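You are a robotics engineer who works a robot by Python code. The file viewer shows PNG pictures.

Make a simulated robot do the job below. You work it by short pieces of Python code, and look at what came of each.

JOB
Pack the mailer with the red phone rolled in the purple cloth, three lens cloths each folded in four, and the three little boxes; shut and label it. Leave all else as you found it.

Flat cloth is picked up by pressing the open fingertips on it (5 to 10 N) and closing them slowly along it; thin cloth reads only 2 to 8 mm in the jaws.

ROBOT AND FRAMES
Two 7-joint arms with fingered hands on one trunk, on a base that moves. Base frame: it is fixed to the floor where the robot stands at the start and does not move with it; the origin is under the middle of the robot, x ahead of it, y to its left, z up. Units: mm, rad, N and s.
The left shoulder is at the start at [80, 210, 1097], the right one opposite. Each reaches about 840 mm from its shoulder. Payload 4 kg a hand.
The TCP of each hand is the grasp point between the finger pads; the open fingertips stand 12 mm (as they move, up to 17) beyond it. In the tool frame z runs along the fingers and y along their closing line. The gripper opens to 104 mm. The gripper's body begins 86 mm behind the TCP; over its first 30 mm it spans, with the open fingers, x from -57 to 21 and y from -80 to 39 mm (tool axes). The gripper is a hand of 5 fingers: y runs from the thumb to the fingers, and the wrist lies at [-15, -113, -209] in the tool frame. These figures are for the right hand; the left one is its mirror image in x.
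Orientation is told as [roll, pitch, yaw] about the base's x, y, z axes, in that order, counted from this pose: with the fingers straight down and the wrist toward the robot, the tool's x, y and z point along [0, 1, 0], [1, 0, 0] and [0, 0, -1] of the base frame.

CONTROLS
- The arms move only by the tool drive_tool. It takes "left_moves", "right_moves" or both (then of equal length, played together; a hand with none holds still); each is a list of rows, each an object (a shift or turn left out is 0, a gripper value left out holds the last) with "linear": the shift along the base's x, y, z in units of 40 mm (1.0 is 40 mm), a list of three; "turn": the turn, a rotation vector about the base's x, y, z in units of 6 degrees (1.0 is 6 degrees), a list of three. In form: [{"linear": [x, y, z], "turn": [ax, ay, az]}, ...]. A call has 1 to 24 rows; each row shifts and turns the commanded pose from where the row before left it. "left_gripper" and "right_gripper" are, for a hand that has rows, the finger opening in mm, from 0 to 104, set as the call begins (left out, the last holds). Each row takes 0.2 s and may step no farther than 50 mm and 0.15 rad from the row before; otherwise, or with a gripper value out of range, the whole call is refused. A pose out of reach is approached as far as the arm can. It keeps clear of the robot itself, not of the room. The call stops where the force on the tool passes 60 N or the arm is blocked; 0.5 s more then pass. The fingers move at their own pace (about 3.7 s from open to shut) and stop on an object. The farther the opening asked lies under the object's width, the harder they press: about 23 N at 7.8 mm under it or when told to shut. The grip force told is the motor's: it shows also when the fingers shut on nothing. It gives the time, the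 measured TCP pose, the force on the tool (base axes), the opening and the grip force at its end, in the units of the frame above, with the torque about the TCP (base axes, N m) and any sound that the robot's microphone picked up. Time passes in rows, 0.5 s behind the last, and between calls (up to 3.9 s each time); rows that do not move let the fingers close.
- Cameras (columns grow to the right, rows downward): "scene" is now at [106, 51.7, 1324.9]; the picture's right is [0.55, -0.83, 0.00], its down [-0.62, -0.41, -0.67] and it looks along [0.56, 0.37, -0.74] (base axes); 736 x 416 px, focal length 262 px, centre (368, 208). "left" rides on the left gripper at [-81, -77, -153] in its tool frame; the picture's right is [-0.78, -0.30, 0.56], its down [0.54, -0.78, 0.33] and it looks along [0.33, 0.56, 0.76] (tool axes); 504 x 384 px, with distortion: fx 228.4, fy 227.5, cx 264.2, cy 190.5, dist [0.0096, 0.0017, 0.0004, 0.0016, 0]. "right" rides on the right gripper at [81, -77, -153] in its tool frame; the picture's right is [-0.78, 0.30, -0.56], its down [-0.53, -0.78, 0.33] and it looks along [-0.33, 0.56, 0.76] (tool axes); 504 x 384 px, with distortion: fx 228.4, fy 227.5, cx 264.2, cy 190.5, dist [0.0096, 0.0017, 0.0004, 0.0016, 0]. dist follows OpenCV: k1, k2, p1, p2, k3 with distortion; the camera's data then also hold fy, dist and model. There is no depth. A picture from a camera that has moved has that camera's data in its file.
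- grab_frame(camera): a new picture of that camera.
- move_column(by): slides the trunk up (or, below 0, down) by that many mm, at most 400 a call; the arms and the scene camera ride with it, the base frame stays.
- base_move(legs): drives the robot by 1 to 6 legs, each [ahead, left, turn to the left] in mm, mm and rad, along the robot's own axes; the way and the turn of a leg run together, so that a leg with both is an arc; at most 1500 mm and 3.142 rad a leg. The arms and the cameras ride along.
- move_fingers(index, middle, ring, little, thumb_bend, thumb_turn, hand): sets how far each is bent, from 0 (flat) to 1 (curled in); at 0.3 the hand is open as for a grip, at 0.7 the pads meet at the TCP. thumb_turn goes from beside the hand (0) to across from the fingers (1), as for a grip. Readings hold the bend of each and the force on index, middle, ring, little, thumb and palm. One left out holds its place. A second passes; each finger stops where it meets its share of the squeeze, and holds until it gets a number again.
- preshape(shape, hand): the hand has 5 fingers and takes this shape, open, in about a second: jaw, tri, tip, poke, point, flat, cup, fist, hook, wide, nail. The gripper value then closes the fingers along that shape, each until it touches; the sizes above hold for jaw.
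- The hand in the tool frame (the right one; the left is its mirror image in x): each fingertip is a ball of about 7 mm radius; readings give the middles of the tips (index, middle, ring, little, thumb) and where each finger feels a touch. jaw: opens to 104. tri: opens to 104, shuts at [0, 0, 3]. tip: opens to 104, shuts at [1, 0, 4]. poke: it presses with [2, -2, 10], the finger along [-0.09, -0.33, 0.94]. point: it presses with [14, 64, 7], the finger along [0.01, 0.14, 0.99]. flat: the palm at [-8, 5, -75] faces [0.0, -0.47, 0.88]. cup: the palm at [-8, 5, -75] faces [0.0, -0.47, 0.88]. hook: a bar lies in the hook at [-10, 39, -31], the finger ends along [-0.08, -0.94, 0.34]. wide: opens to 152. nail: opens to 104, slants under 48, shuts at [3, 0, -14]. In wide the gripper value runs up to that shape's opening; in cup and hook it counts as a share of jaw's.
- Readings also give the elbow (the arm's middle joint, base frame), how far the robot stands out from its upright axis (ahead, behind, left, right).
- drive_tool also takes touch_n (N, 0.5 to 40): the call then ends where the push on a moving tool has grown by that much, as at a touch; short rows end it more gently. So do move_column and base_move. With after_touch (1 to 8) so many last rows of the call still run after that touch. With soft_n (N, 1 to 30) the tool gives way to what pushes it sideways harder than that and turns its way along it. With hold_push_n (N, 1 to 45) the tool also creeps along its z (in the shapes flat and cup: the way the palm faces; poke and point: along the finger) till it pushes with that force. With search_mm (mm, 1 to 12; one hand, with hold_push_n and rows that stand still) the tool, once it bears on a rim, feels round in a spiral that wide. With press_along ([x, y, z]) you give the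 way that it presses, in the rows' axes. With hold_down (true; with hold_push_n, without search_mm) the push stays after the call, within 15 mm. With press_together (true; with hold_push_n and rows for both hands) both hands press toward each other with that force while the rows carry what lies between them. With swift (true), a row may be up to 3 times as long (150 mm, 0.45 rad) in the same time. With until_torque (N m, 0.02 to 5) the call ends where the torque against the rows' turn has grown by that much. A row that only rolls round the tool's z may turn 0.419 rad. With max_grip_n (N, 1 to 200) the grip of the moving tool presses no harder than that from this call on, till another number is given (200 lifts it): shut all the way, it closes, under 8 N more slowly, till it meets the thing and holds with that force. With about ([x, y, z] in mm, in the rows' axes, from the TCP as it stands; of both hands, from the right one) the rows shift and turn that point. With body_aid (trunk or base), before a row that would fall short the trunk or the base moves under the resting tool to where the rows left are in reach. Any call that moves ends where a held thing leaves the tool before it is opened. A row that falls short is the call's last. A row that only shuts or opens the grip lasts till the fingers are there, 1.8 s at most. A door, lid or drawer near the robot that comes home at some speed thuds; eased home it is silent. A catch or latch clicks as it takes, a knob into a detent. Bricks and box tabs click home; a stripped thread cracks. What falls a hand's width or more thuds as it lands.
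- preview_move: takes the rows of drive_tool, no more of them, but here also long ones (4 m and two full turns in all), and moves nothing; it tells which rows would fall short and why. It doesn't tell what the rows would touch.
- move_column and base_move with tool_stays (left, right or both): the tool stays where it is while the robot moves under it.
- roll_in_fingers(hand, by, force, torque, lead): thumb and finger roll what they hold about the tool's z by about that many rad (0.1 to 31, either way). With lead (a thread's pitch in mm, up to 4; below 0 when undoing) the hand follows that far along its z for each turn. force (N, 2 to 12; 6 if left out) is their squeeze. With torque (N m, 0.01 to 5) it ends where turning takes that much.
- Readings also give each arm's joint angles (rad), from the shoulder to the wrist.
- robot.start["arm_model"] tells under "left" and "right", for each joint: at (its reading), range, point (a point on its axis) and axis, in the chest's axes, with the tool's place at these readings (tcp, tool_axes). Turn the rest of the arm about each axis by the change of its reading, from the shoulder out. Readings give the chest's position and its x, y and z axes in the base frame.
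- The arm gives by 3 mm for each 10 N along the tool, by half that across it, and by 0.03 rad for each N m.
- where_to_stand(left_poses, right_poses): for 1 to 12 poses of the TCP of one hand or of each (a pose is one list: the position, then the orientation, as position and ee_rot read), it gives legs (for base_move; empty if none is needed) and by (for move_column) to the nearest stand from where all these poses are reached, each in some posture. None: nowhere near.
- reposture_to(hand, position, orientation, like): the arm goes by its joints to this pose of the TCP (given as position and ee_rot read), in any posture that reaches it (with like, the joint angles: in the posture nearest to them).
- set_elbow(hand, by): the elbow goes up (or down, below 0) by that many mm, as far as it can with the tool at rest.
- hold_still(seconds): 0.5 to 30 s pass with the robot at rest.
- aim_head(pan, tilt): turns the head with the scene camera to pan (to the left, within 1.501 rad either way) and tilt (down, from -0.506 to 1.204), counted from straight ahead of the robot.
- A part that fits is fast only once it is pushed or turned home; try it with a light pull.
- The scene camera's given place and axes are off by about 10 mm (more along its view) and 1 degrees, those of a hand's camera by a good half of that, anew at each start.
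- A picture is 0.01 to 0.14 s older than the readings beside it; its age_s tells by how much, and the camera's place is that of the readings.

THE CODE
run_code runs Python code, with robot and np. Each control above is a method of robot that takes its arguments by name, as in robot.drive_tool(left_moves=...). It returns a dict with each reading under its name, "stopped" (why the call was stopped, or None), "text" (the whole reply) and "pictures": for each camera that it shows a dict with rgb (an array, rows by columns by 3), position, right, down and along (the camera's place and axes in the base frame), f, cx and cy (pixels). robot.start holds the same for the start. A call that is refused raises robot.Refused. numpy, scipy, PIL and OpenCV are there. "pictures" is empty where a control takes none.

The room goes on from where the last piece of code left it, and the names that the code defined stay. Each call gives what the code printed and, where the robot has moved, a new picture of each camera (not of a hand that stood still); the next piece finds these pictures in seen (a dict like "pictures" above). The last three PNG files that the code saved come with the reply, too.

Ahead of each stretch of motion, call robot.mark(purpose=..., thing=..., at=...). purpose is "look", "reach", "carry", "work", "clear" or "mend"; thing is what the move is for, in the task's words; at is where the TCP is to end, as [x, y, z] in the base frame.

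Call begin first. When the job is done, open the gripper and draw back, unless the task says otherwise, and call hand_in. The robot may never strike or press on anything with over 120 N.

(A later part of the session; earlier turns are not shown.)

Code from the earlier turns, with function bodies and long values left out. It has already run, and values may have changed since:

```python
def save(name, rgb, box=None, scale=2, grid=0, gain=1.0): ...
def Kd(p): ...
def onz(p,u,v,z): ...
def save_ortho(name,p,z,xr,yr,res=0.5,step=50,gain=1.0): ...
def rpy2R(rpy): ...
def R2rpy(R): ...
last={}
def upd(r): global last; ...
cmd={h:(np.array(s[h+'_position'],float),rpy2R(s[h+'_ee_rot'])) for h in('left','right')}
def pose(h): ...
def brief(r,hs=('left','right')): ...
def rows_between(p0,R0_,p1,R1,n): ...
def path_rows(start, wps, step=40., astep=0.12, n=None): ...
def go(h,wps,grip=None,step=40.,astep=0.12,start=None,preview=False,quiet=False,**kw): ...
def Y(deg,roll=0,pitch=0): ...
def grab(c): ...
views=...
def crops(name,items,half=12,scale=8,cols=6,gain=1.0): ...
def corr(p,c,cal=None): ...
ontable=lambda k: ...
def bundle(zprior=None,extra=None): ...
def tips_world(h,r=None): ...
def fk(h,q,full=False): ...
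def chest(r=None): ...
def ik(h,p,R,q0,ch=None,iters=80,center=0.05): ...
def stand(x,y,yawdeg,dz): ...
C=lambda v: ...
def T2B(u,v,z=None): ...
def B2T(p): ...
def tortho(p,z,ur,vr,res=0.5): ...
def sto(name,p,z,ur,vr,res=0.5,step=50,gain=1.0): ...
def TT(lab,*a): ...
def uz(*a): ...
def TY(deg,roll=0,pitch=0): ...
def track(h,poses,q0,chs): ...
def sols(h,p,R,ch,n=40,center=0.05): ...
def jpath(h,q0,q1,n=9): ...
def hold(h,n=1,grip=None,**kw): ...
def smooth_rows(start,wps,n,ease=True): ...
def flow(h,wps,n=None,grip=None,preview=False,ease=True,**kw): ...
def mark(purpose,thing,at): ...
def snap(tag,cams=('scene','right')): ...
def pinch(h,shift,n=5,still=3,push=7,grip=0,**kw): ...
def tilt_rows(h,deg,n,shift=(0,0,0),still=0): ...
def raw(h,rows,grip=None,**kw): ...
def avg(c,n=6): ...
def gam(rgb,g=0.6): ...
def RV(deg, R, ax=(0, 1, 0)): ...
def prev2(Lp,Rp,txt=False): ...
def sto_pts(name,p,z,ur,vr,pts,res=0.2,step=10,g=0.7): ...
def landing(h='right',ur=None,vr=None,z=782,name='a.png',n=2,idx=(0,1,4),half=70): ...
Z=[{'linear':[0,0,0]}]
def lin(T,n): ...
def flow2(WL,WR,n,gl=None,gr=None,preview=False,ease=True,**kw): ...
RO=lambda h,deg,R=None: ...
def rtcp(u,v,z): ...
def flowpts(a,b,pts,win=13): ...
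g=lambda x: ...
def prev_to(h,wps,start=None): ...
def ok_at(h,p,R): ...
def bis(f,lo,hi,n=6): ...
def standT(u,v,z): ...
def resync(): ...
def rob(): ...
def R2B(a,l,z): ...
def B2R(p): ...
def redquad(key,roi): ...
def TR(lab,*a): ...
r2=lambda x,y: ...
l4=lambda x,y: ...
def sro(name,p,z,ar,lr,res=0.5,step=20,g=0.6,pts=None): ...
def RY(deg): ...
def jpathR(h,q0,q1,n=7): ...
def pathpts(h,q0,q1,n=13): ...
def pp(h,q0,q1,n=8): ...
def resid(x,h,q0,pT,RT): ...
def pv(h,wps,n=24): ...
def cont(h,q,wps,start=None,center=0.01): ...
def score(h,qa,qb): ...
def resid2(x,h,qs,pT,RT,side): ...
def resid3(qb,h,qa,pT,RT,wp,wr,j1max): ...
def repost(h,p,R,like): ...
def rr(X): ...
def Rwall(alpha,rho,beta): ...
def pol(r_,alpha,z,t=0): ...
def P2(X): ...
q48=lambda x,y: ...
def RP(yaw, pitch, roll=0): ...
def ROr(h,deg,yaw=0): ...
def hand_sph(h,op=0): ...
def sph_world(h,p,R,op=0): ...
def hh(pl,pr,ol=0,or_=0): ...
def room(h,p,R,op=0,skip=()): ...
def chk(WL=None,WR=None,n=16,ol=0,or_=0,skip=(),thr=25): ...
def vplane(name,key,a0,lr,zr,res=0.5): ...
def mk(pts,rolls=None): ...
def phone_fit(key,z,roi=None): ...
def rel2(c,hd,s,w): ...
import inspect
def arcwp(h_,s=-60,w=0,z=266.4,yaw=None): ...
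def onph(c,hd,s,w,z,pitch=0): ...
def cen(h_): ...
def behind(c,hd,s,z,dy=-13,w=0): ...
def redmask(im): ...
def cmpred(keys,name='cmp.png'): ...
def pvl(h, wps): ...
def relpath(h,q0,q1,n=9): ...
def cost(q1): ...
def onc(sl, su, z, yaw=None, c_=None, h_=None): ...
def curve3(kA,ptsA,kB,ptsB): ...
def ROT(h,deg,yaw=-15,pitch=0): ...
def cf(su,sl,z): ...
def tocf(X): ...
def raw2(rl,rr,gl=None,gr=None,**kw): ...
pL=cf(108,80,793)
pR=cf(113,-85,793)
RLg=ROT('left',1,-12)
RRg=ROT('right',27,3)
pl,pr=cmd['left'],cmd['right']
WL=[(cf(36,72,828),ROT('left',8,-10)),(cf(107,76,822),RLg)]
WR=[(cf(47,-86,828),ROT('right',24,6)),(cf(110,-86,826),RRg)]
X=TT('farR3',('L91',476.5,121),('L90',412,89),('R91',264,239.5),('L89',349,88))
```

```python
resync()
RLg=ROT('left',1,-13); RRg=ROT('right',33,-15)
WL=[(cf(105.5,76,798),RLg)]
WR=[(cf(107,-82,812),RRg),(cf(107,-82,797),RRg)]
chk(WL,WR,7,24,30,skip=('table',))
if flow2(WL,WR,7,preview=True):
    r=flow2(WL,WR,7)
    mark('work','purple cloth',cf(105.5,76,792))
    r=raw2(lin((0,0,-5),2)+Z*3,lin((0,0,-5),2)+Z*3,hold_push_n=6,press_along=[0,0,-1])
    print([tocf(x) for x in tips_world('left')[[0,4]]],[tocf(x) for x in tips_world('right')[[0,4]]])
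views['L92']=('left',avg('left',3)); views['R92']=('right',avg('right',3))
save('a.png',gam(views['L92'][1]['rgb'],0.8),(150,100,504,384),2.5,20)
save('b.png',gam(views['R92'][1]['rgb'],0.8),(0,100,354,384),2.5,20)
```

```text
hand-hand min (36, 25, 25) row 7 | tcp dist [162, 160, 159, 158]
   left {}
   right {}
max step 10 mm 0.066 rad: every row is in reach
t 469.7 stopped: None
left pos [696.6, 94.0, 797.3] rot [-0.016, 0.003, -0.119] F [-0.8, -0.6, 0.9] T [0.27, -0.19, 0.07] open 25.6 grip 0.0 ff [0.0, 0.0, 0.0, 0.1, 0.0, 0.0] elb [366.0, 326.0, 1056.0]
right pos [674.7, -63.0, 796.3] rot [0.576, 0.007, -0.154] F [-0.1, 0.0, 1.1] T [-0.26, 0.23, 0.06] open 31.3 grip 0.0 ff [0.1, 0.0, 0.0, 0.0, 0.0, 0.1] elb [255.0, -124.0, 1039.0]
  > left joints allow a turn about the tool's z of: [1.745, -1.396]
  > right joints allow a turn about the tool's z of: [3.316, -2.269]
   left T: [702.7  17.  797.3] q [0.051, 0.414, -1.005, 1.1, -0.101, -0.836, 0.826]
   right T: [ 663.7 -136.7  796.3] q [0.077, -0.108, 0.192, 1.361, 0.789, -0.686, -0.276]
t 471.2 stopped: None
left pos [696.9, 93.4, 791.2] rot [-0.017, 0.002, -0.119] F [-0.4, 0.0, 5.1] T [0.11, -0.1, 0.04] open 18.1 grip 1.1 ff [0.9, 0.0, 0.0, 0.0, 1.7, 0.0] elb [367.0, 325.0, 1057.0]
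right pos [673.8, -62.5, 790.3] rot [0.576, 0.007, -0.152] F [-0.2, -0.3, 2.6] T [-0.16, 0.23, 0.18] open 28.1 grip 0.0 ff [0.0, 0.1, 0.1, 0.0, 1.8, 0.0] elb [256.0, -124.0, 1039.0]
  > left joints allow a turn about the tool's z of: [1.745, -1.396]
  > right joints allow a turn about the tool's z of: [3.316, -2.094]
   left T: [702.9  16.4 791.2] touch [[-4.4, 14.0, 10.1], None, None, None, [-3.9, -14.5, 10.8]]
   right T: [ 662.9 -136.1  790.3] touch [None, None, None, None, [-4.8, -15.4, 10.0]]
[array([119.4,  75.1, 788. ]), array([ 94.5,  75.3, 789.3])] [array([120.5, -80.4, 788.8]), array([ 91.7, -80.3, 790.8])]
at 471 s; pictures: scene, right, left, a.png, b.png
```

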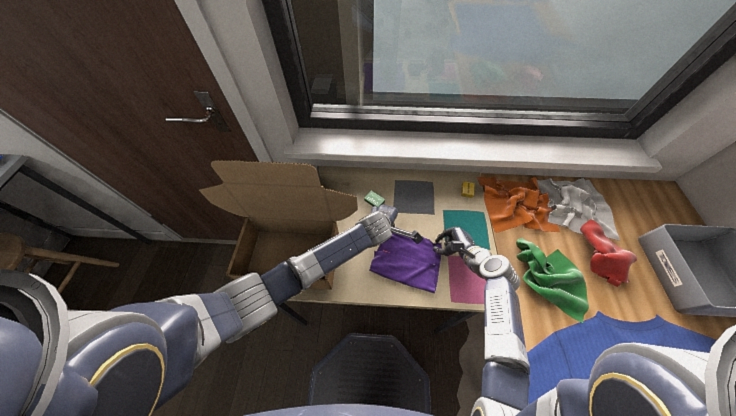

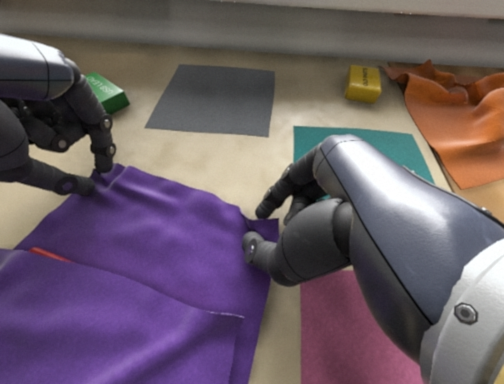

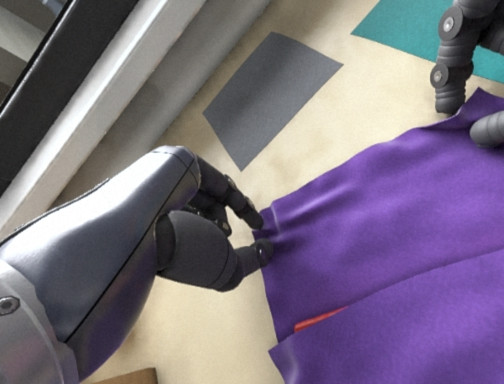

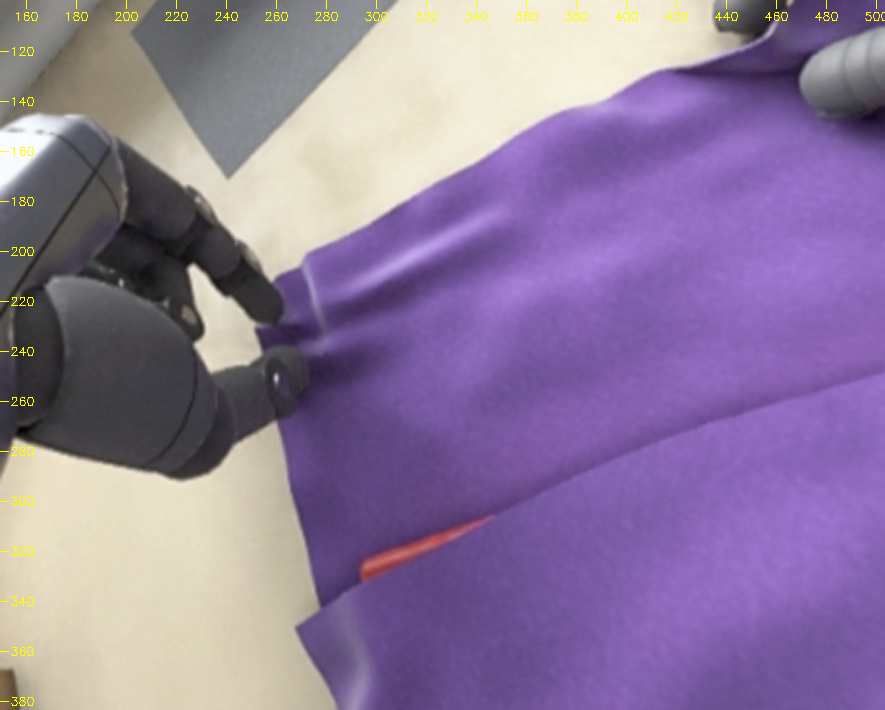

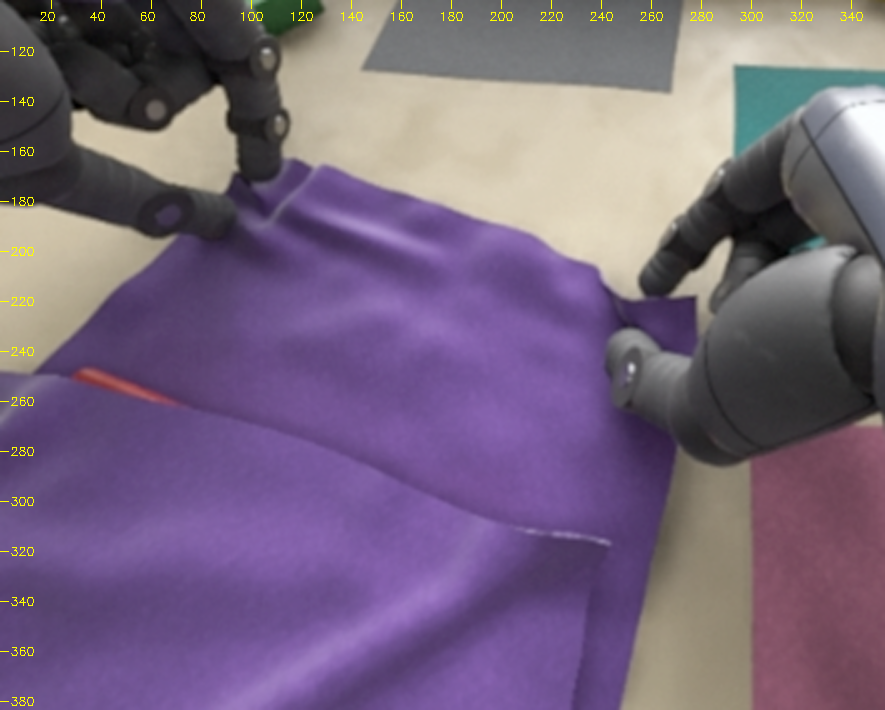

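```python
print(r['text'])
g=robot.grab_frame(camera='left'); print(g['text'][:1500])
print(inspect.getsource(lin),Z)
```

```text
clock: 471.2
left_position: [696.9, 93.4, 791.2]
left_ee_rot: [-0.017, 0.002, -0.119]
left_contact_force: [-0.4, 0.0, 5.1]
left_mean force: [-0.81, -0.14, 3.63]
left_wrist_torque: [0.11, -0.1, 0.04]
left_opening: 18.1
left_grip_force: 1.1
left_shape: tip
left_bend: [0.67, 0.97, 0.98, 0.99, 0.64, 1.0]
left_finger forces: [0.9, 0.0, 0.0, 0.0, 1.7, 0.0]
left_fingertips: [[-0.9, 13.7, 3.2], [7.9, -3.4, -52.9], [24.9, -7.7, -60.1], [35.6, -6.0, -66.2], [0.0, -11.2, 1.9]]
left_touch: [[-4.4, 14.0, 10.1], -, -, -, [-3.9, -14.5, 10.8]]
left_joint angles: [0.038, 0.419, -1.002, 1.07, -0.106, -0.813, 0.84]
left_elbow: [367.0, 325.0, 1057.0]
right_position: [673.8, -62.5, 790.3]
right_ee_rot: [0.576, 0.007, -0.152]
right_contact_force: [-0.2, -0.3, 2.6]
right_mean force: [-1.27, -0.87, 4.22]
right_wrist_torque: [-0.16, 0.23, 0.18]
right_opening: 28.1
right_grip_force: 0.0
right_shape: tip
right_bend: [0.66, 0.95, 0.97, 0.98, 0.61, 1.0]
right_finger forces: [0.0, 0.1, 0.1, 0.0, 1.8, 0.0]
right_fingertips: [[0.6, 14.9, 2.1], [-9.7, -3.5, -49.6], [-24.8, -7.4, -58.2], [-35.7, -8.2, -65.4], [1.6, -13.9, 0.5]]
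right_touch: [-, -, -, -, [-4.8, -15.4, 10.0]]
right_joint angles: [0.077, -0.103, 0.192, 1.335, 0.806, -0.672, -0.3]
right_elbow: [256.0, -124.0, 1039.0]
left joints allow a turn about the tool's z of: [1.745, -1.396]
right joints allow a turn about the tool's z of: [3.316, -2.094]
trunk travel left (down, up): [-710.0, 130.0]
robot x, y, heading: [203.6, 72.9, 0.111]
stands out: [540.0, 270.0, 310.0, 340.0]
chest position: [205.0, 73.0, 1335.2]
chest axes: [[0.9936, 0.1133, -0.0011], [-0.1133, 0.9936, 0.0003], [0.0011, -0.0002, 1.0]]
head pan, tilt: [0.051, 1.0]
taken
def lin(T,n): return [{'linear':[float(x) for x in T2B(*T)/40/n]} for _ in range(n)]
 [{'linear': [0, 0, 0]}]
at 471 s; pictures: none, as the robot has not moved
```

```python
r=raw2(Z*8,Z*8,gl=0,gr=0,hold_push_n=6,press_along=[0,0,-1],max_grip_n=7)
print([tocf(x) for x in tips_world('left')[[0,4]]],[tocf(x) for x in tips_world('right')[[0,4]]])
views['L93']=('left',avg('left',3)); views['R93']=('right',avg('right',3))
save('a.png',gam(views['L93'][1]['rgb'],0.7),(150,80,504,364),2.5,20)
save('b.png',gam(views['R93'][1]['rgb'],0.7),(0,100,354,384),2.5,20)
```

```text
t 474.8 stopped: None
left pos [696.6, 93.3, 791.0] rot [-0.019, 0.0, -0.12] F [-1.4, -0.5, 4.3] T [0.08, -0.24, 0.12] open 8.7 grip 6.6 ff [0.0, 0.0, 0.1, 0.0, 1.5, 0.1] elb [367.0, 325.0, 1056.0]
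right pos [675.1, -62.8, 792.5] rot [0.578, 0.005, -0.152] F [-0.9, -0.8, 4.9] T [-0.19, 0.1, 0.04] open 0.0 grip 6.8 ff [0.0, 0.0, 0.1, 0.0, 4.4, 0.1] elb [257.0, -124.0, 1039.0]
  > left joints allow a turn about the tool's z of: [1.745, -1.396]
  > right joints allow a turn about the tool's z of: [3.316, -2.094]
   left T: [702.6  16.3 791. ] touch [None, None, None, None, [-3.9, -9.5, 10.4]]
   right T: [ 664.1 -136.5  792.5] touch [None, None, None, None, [-4.1, -9.9, 12.3]]
[array([112.7,  73.8, 788.7]), array([ 97.9,  74.8, 789.6])] [array([111.7, -78.8, 789.8]), array([100.4, -77.2, 788.9])]
at 475 s; pictures: scene, right, left, a.png, b.png
```

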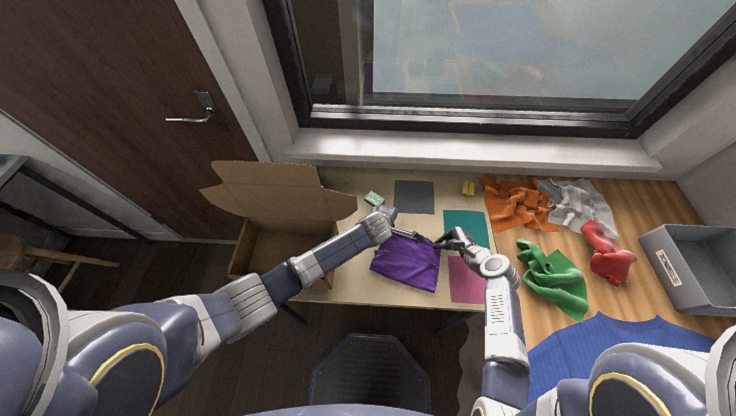

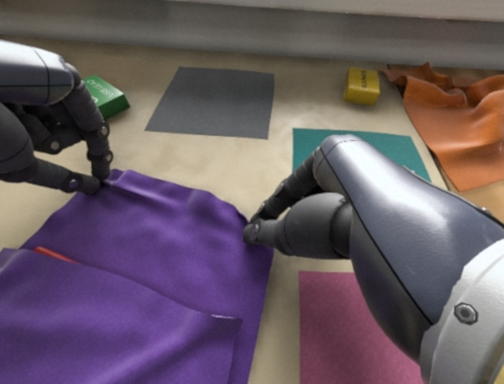

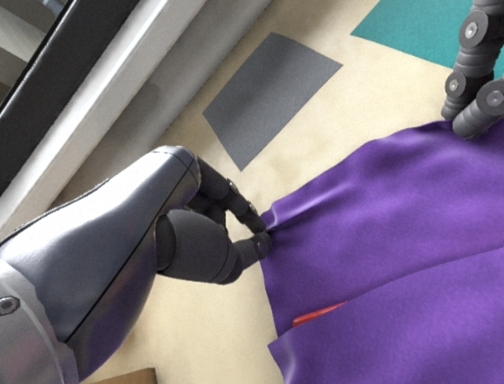

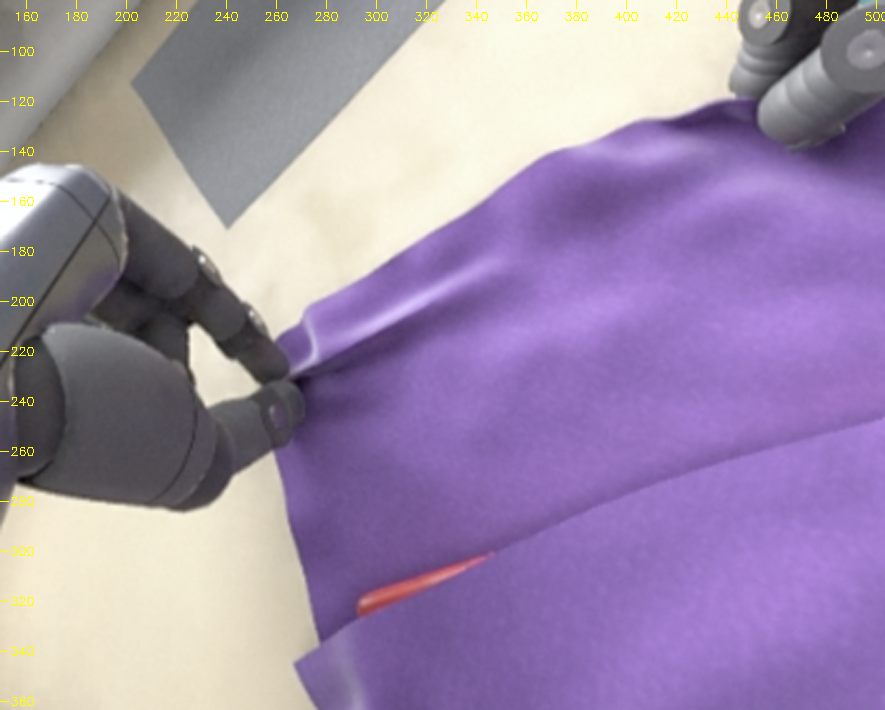

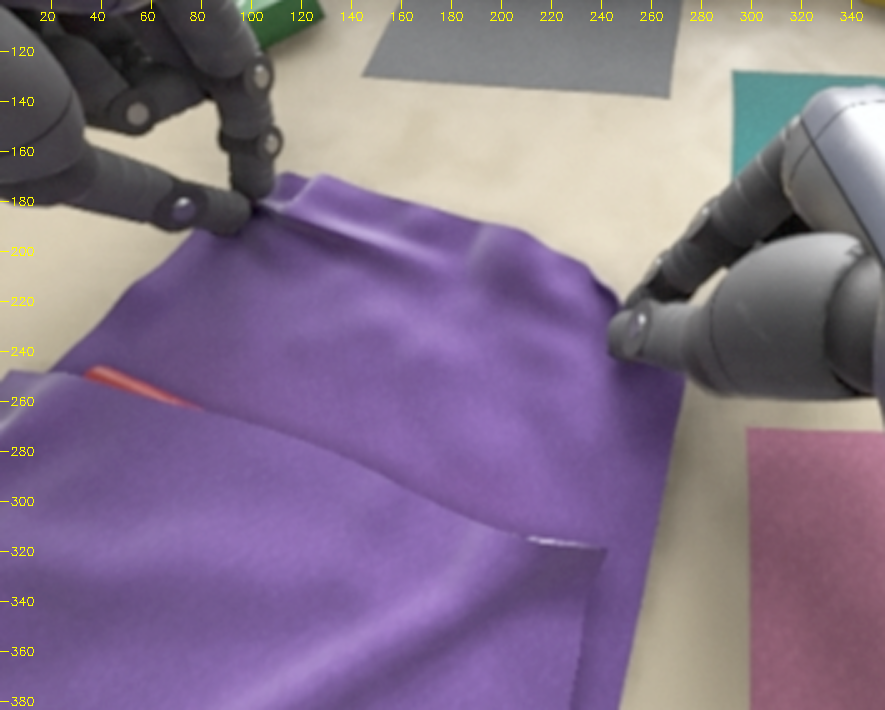

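```python
RL3=ROT('left',2,-14); RR3=ROT('right',31,-12)
aL=[(cf(102,75,806),RLg),(cf(82,75,832),RL3),(cf(52,75,849),RL3)]
aR=[(cf(103,-80,807),RRg),(cf(82,-81,833),RR3),(cf(52,-82,851),RR3)]
chk(aL,aR,10,5,5,skip=('table',))
mark('work','purple cloth',cf(-30,75,803))
if flow2(aL,aR,10,preview=True):
    r=flow2(aL,aR,10)
views['L94']=('left',avg('left',3)); views['R94']=('right',avg('right',3))
save('a.png',gam(views['L94'][1]['rgb'],0.7),(150,80,504,364),2.5,20)
save('b.png',gam(views['R94'][1]['rgb'],0.7),(0,100,354,384),2.5,20)
```

```text
hand-hand min (34, 25, 25) row 2 | tcp dist [158, 155, 155, 156, 157, 157]
   left {'dustR': ((22, 18), 7)}
   right {}
max step 10 mm 0.018 rad: every row is in reach
t 477.8 stopped: None
left pos [643.6, 100.9, 846.6] rot [-0.035, 0.004, -0.138] F [0.9, -0.9, -1.0] T [0.25, -0.07, 0.19] open 8.7 grip 7.0 ff [0.0, 0.0, 0.1, 0.0, 0.0, 0.0] elb [296.0, 323.0, 1039.0]
right pos [620.3, -54.4, 848.1] rot [0.545, 0.002, -0.099] F [-0.9, -2.3, 0.7] T [-0.02, 0.08, 0.17] open 0.0 grip 2.8 ff [0.0, 0.1, 0.0, 0.0, 0.0, 0.0] elb [198.0, -128.0, 1055.0]
  > left joints allow a turn about the tool's z of: [2.793, -2.443]
  > right joints allow a turn about the tool's z of: [2.793, -2.967]
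   left T: [650.8  29.7 846.6] q [0.239, 0.188, -1.012, 1.463, -0.168, -0.997, 0.623]
   right T: [ 610.6 -122.1  848.1] q [0.07, -0.305, 0.164, 1.689, 0.698, -0.785, -0.161]
at 478 s; pictures: scene, right, left, a.png, b.png
```

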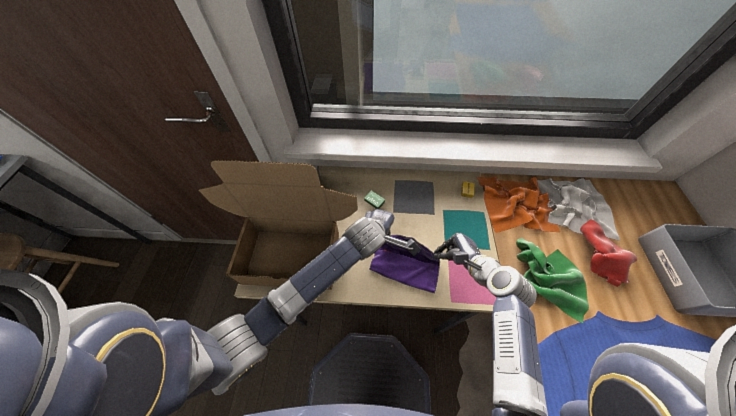

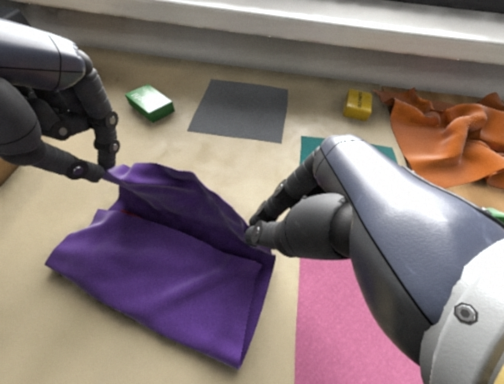

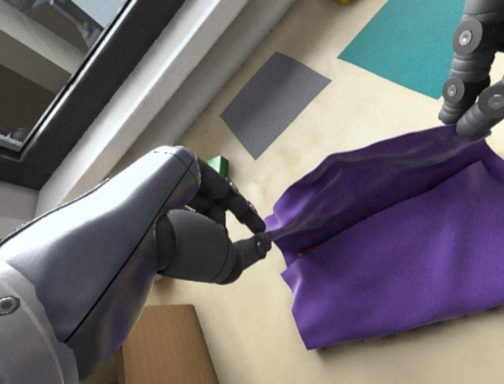

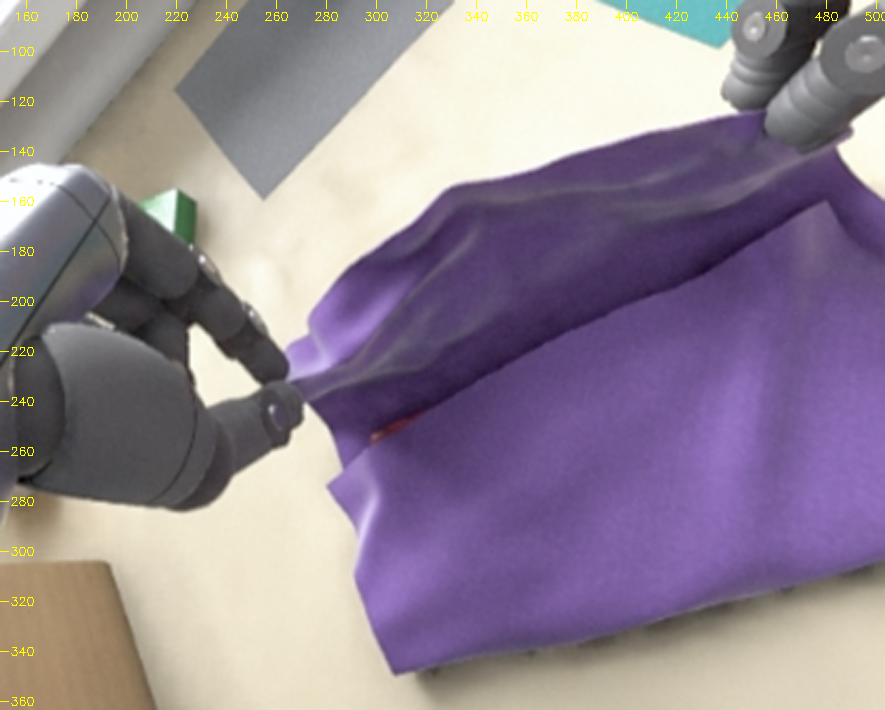

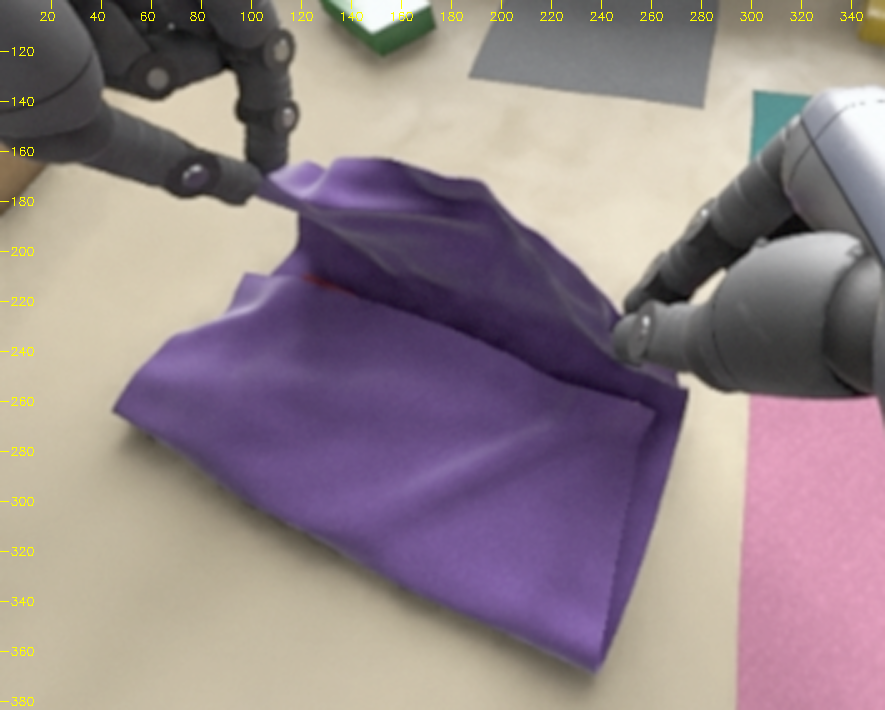

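```python
resync()
RL4=ROT('left',6,-14); RR4=ROT('right',28,-10)
aL=[(cf(15,75,849),RL3),(cf(-15,75,828),RL4),(cf(-29,75,804),RL4)]
aR=[(cf(15,-81,851),RR3),(cf(-19,-81,830),RR4),(cf(-35,-81,803),RR4)]
chk(aL,aR,12,5,5,skip=('table',))
if flow2(aL,aR,12,preview=True):
    r=flow2(aL,aR,12)
views['L95']=('left',avg('left',3)); views['R95']=('right',avg('right',3))
save('a.png',gam(views['L95'][1]['rgb'],0.7),(150,50,504,334),2.5,20)
save('b.png',gam(views['R95'][1]['rgb'],0.7),(0,50,354,334),2.5,20)
```

```text
hand-hand min (36, 25, 25) row 5 | tcp dist [157, 157, 156, 156, 156, 156, 156]
   left {'dustR': ((22, 16), 2)}
   right {}
max step 11 mm 0.018 rad: every row is in reach
t 480.7 stopped: None
left pos [562.7, 113.2, 803.5] rot [-0.101, -0.003, -0.131] F [0.1, -0.1, 0.7] T [-0.08, -0.05, 0.02] open 8.7 grip 7.1 ff [0.0, 0.0, 0.0, 0.0, 0.1, 0.1] elb [171.0, 259.0, 1050.0]
right pos [533.9, -41.1, 802.7] rot [0.483, 0.004, -0.063] F [0.1, -1.4, -0.1] T [0.0, 0.1, 0.18] open 0.0 grip 3.2 ff [0.1, 0.1, 0.0, 0.0, 0.0, 0.0] elb [133.0, -141.0, 1090.0]
  > left joints allow a turn about the tool's z of: [3.665, -2.094]
  > right joints allow a turn about the tool's z of: [0.349, -1.571]
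   left T: [571.7  50.8 803.5] q [0.391, -0.269, -0.819, 1.553, -0.265, -0.717, 0.274]
   right T: [526.2 -99.4 802.7] q [0.016, -0.552, 0.101, 1.682, 0.789, -0.538, -0.312]
at 481 s; pictures: scene, right, left, a.png, b.png
```

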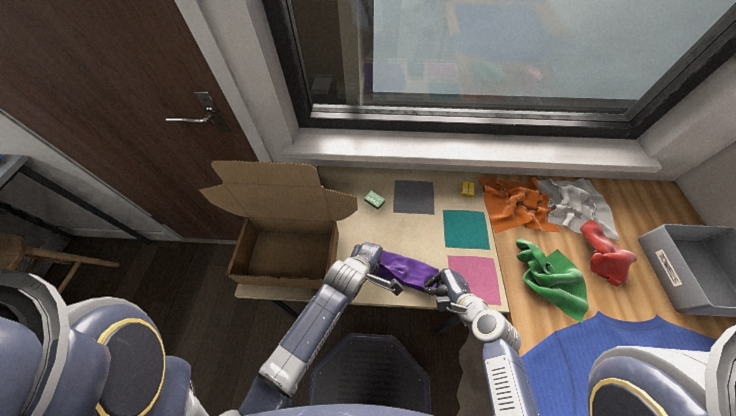

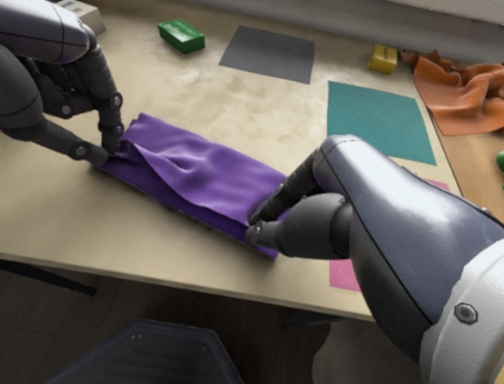

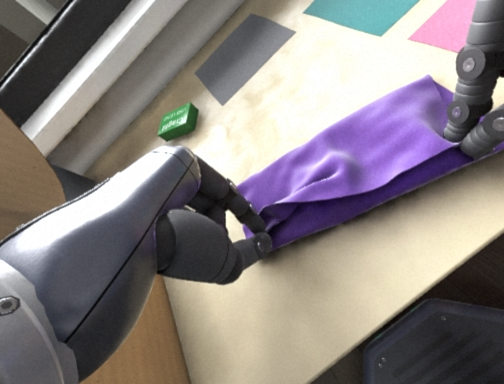

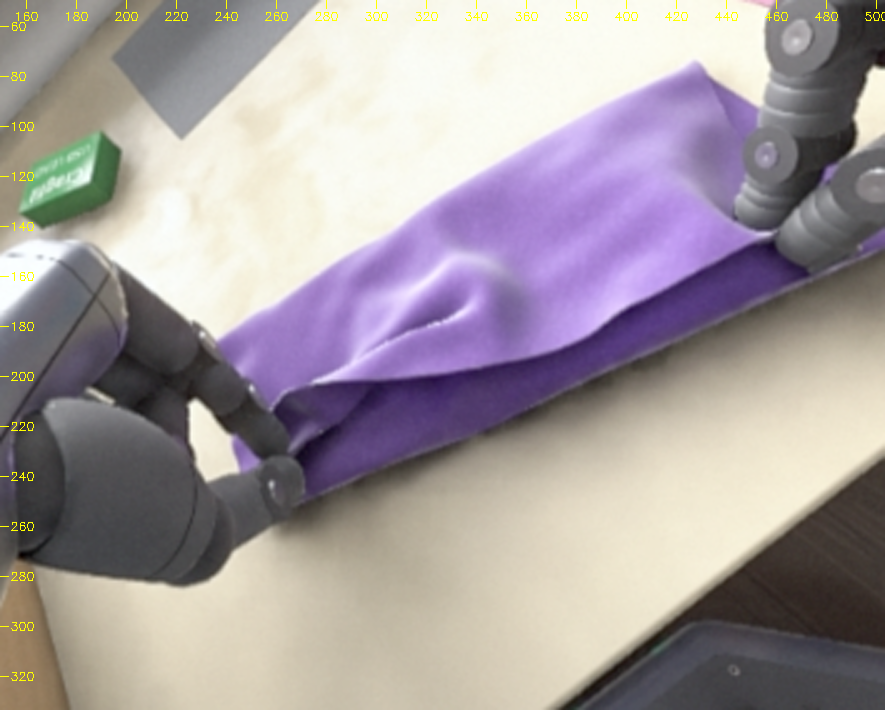

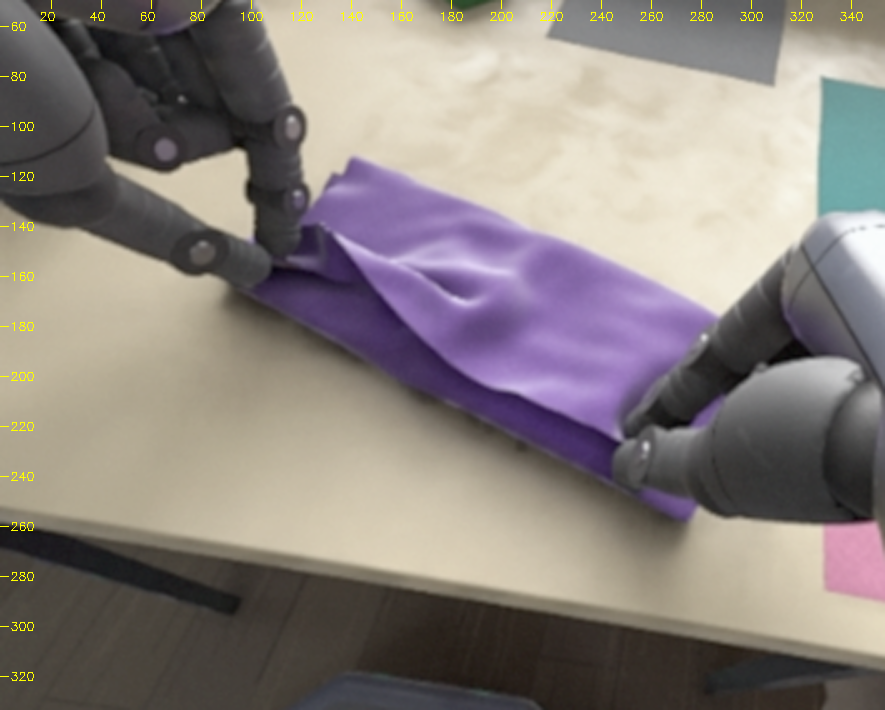

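```python
for lab,a,b in (('pleat tip',(277,203),(129,139)),('dimple',(338,171),(187,170)),('edge mid',(378,186),(192,203))):
    X=TT(lab,('L95',*a),('R95',*b)); print('    cf',tocf(X))
print('far fold L-cam',[tocf(onz(C('L95'),u,w,790)) for u,w in ((240,183),(280,158),(330,127),(380,97),(428,74))])
print('far fold R-cam',[tocf(onz(C('R95'),u,w,790)) for u,w in ((141,112),(180,128),(220,144),(260,163),(285,176))])
print('near fold L-cam',[tocf(onz(C('L95'),u,w,783)) for u,w in ((272,250),(330,226),(400,196),(470,163))])
print('near fold R-cam',[tocf(onz(C('R95'),u,w,783)) for u,w in ((98,168),(160,203),(240,243),(274,257))])
```

```text
pleat tip [573.5  21.5 819.8] [1.0, 1.0]
    cf [-20.8  47.8 819.8]
dimple [565.9 -27.9 805. ] [0.5, 0.5]
    cf [-15.6  -1.9 805. ]
edge mid [540.1 -39.6 796. ] [1.0, 1.0]
    cf [-37.6 -19.7 796. ]
far fold L-cam [array([ 38.2,  85.2, 790. ]), array([ 38.4,  36.3, 790. ]), array([ 38.5, -17.7, 790. ]), array([ 37.5, -64.4, 790. ]), array([  31.6, -100.4,  790. ])]
far fold R-cam [array([ 36.3,  91.5, 790. ]), array([ 36.7,  43.1, 790. ]), array([ 37.5,  -4.5, 790. ]), array([ 34.7, -52.1, 790. ]), array([ 31.6, -81. , 790. ])]
near fold L-cam [array([-39. ,  77.9, 783. ]), array([-42.7,  24.4, 783. ]), array([-45.7, -29.8, 783. ]), array([-46.2, -76.2, 783. ])]
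near fold R-cam [array([-39.9,  80.7, 783. ]), array([-45.7,   9.8, 783. ]), array([-48.3, -70.3, 783. ]), array([ -46.9, -101.1,  783. ])]
at 481 s; pictures: none, as the robot has not moved
```

```python
pl,pr=cmd['left'],cmd['right']
mark('clear','purple cloth',cf(-70,70,830))
r=flow2([(pl[0]+[0,0,1],pl[1])],[(pr[0]+[0,0,1.5],pr[1])],2,gl=20,gr=20)
WL=[(cf(-48,69,806),RL4),(cf(-66,66,808),RL4),(cf(-72,70,838),RL4)]
WR=[(cf(-52,-84,804),RR4),(cf(-66,-88,808),RR4),(cf(-72,-100,840),RR4)]
chk(WL,WR,9,20,20,skip=('table',))
if flow2(WL,WR,9,preview=True):
    r=flow2(WL,WR,9)
views['L96']=('left',avg('left',3)); views['R96']=('right',avg('right',3)); views['S96']=('scene',avg('scene',3))
save('a.png',gam(views['L96'][1]['rgb'],0.7),(150,50,504,334),2.5,20)
save('b.png',gam(views['R96'][1]['rgb'],0.7),(0,50,354,334),2.5,20)
```

```text
t 482.0 stopped: None
left pos [563.4, 112.9, 804.3] rot [-0.101, -0.003, -0.131] F [0.0, 0.1, 0.6] T [-0.1, -0.05, -0.02] open 18.6 grip 0.0 ff [0.1, 0.0, 0.0, 0.0, 0.1, 0.0] elb [172.0, 259.0, 1050.0]
right pos [534.4, -41.1, 804.6] rot [0.482, 0.004, -0.063] F [-0.4, -1.1, 0.4] T [-0.04, 0.11, 0.02] open 20.6 grip 0.0 ff [0.0, 0.0, 0.0, 0.0, 0.0, 0.1] elb [133.0, -141.0, 1091.0]
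  > left joints allow a turn about the tool's z of: [3.665, -2.094]
  > right joints allow a turn about the tool's z of: [0.349, -1.571]
   left T: [572.4  50.4 804.3] q [0.391, -0.265, -0.822, 1.555, -0.265, -0.721, 0.278]
   right T: [526.7 -99.5 804.6] q [0.019, -0.552, 0.101, 1.689, 0.782, -0.543, -0.305]
hand-hand min (38, 25, 25) row 2 | tcp dist [156, 154, 154, 159, 168]
   left {}
   right {}
max step 11 mm 0.000 rad: every row is in reach
t 484.3 stopped: None
left pos [519.3, 114.0, 837.4] rot [-0.101, -0.003, -0.133] F [0.0, 1.8, 0.7] T [-0.18, -0.12, -0.1] open 18.6 grip 0.0 ff [0.0, 0.0, 0.0, 0.0, 0.0, 0.0] elb [121.0, 243.0, 1073.0]
right pos [494.3, -55.1, 840.5] rot [0.482, 0.002, -0.063] F [-0.8, -0.9, 0.1] T [-0.07, 0.0, 0.02] open 20.6 grip 0.0 ff [0.0, 0.0, 0.1, 0.0, 0.0, 0.0] elb [93.0, -149.0, 1125.0]
  > left joints allow a turn about the tool's z of: [4.189, -0.175]
  > right joints allow a turn about the tool's z of: [0.349, -3.491]
   left T: [528.7  56.3 837.4] q [0.312, -0.454, -0.712, 1.758, -0.309, -0.754, 0.192]
   right T: [ 485.3 -109.   840.5] q [-0.005, -0.731, 0.15, 1.868, 0.846, -0.56, -0.33]
at 484 s; pictures: scene, right, left, a.png, b.png
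```

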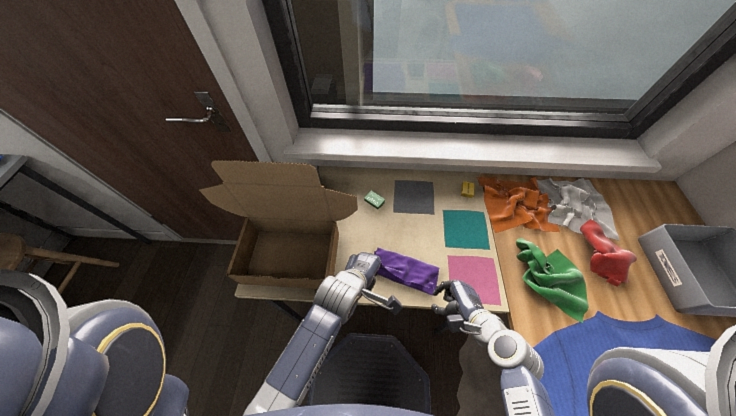

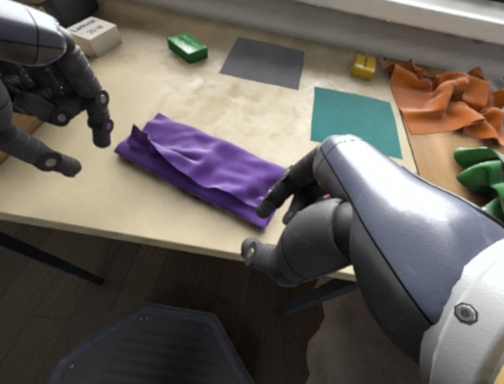

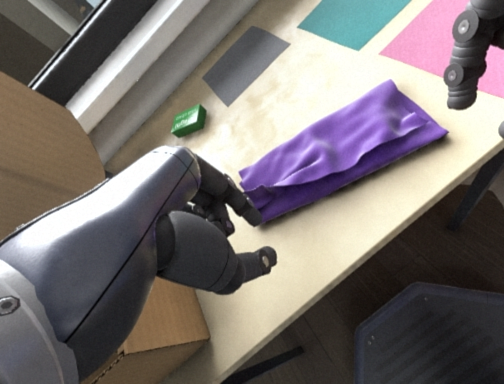

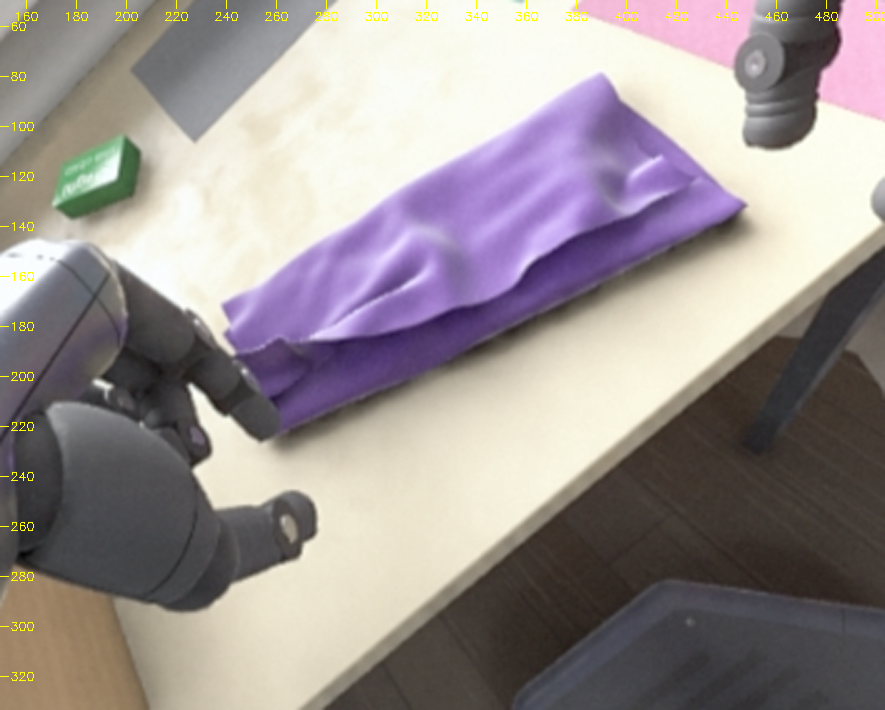

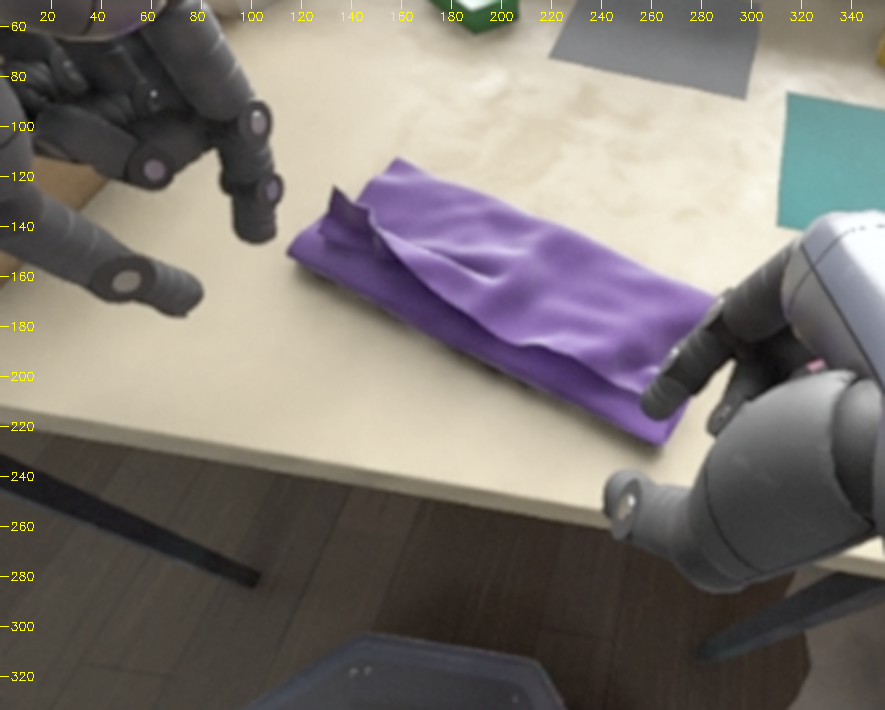

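```python
sto('top.png',C('L96'),787,(460,700),(-180,120),0.33,20)
sto('top2.png',C('R96'),787,(460,700),(-180,120),0.33,20)
print('far fold',[tocf(onz(C('L96'),u,w,789)) for u,w in ((238,171),(280,147),(330,115),(391,78))],[tocf(onz(C('R96'),u,w,789)) for u,w in ((159,112),(200,130),(250,151),(283,167))])
print('near fold',[tocf(onz(C('L96'),u,w,782.5)) for u,w in ((262,223),(320,198),(390,164),(448,132))],[tocf(onz(C('R96'),u,w,782.5)) for u,w in ((114,151),(170,182),(230,213),(265,228))])
print('table edge',[B2T(onz(C('L96'),u,w,780)) for u,w in ((300,306),(400,228),(480,164))],[B2T(onz(C('R96'),u,w,780)) for u,w in ((20,215),(120,231),(230,247))])
```

```text
far fold [array([ 42.9,  93.2, 789. ]), array([ 39.,  31., 789.]), array([ 39.3, -35.6, 789. ]), array([  37.2, -104.4,  789. ])] [array([ 43. ,  92.5, 789. ]), array([ 41.3,  29. , 789. ]), array([ 40.8, -43.9, 789. ]), array([ 37.2, -91.2, 789. ])]
near fold [array([-36.5,  87. , 782.5]), array([-43.2,  18.1, 782.5]), array([-46.3, -52.6, 782.5]), array([ -45.2, -104.3,  782.5])] [array([-34.9,  99.2, 782.5]), array([-42.1,  17.8, 782.5]), array([-46.7, -60.7, 782.5]), array([ -46. , -102.3,  782.5])]
table edge [array([479.3,  78.1, 780. ]), array([476.9, -31.1, 780. ]), array([ 476.6, -109. ,  780. ])] [array([478.8, 117.7, 780. ]), array([480.5,  23.9, 780. ]), array([484.5, -85.1, 780. ])]
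at 484 s; pictures: top.png, top2.png
```

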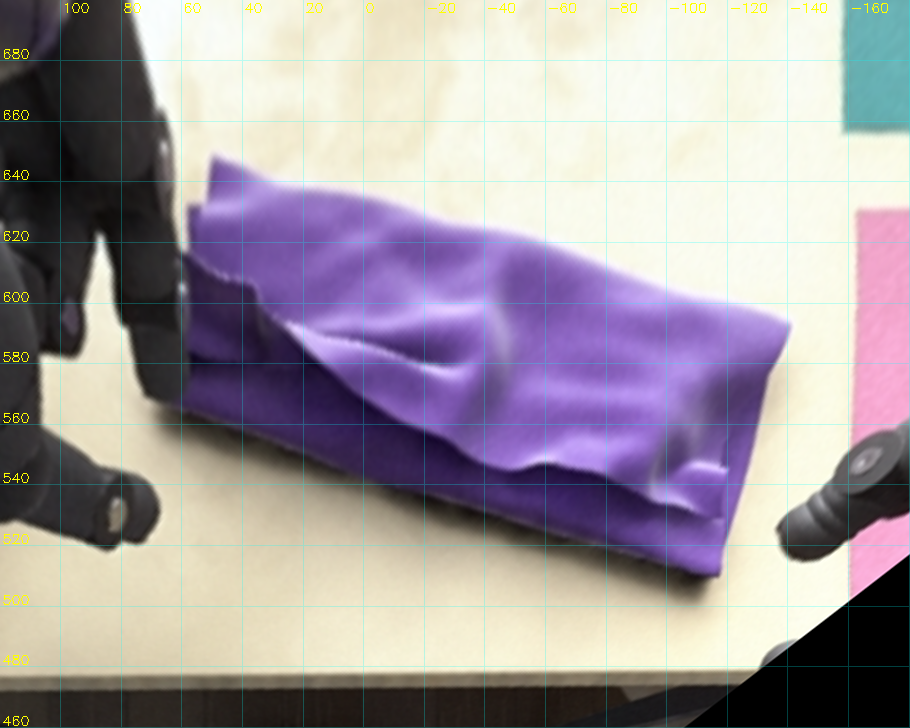

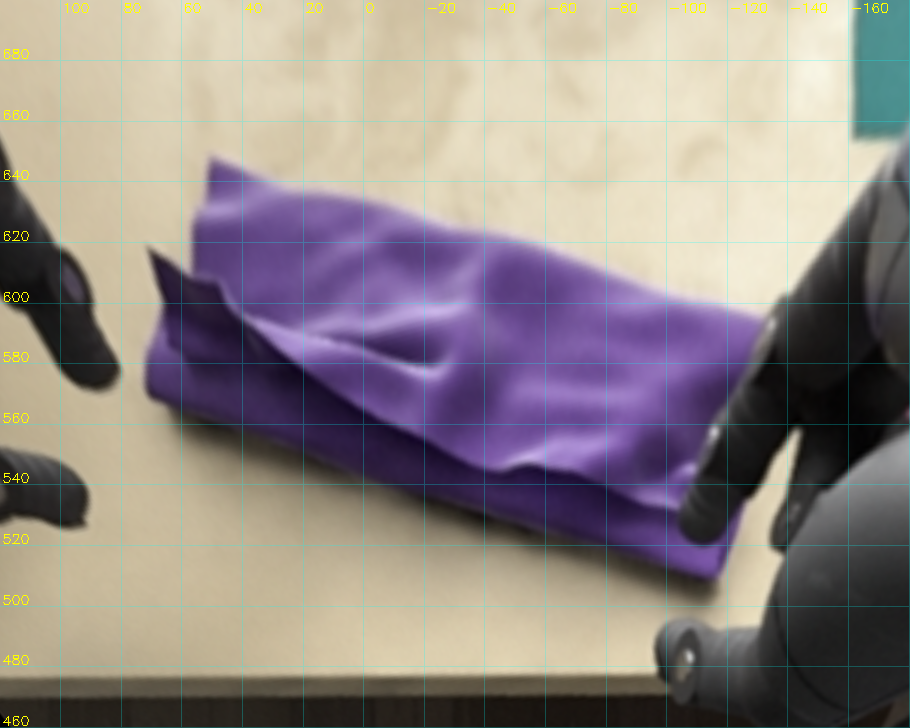

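```python
resync()
G0=(cf(-2,-37,792.5),TY(-15.5))
def swing(f,z=792.5,uf=458.5,vf=20):
    # rigid turn of the grasp about the fixed pivot that takes G0 to the overhang pose
    p0=B2T(G0[0])[:2]; p1=np.array([uf,vf]); ang=np.radians(-90+15.5)
    Rm=np.array([[np.cos(ang),-np.sin(ang)],[np.sin(ang),np.cos(ang)]]); P_=np.linalg.solve(np.eye(2)-Rm,p1-Rm@p0)
    a=ang*f; Ra=np.array([[np.cos(a),-np.sin(a)],[np.sin(a),np.cos(a)]]); p=P_+Ra@(p0-P_)
    return (T2B(p[0],p[1],z),TY(-15.5+np.degrees(a)))
print([B2T(swing(f)[0]) for f in (0,.25,.5,.75,1)])
WL=[(cf(-40,25,850),ROT('left',3,-15)),(cf(-2,-37,832),TY(-15.5))]
WR=[(T2B(480,-170,865),ROT('right',15,10)),(T2B(500,-235,880),ROT('right',0,35))]
flow2(WL,WR,12,preview=True); chk(WL,WR,12,104,20,skip=('table',))
full=WL+[G0]+[swing(f) for f in (.25,.5,.75,1)]+[swing(1,787),swing(1,810),(T2B(500,20,830),TY(-85)),(T2B(560,90,900),TY(-40)),(T2B(590,230,920),TY(0)),(T2B(608,268,900),TY(0)),(T2B(608,268,796),TY(0))]
print(pvl('left',full))
chk(full[:9],[WR[-1]]*2,24,80,20,skip=('table',))
```

```text
[array([570.2, -65.3, 792.5]), array([533.1, -59.1, 792.5]), array([500. , -41.5, 792.5]), array([474.2, -14.1, 792.5]), array([458.5,  20. , 792.5])]
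max step 15 mm 0.086 rad: every row is in reach
hand-hand min (53, 25, 25) row 0 | tcp dist [171, 177, 183, 188, 190, 190, 190]
   left {}
   right {}
every row is in reach
hand-hand min (13, 25, 25) row 4 | tcp dist [171, 155, 127, 134, 151, 158, 171, 189, 208, 230, 254, 272, 268]
   left {}
   right {}
at 484 s; pictures: scene
```

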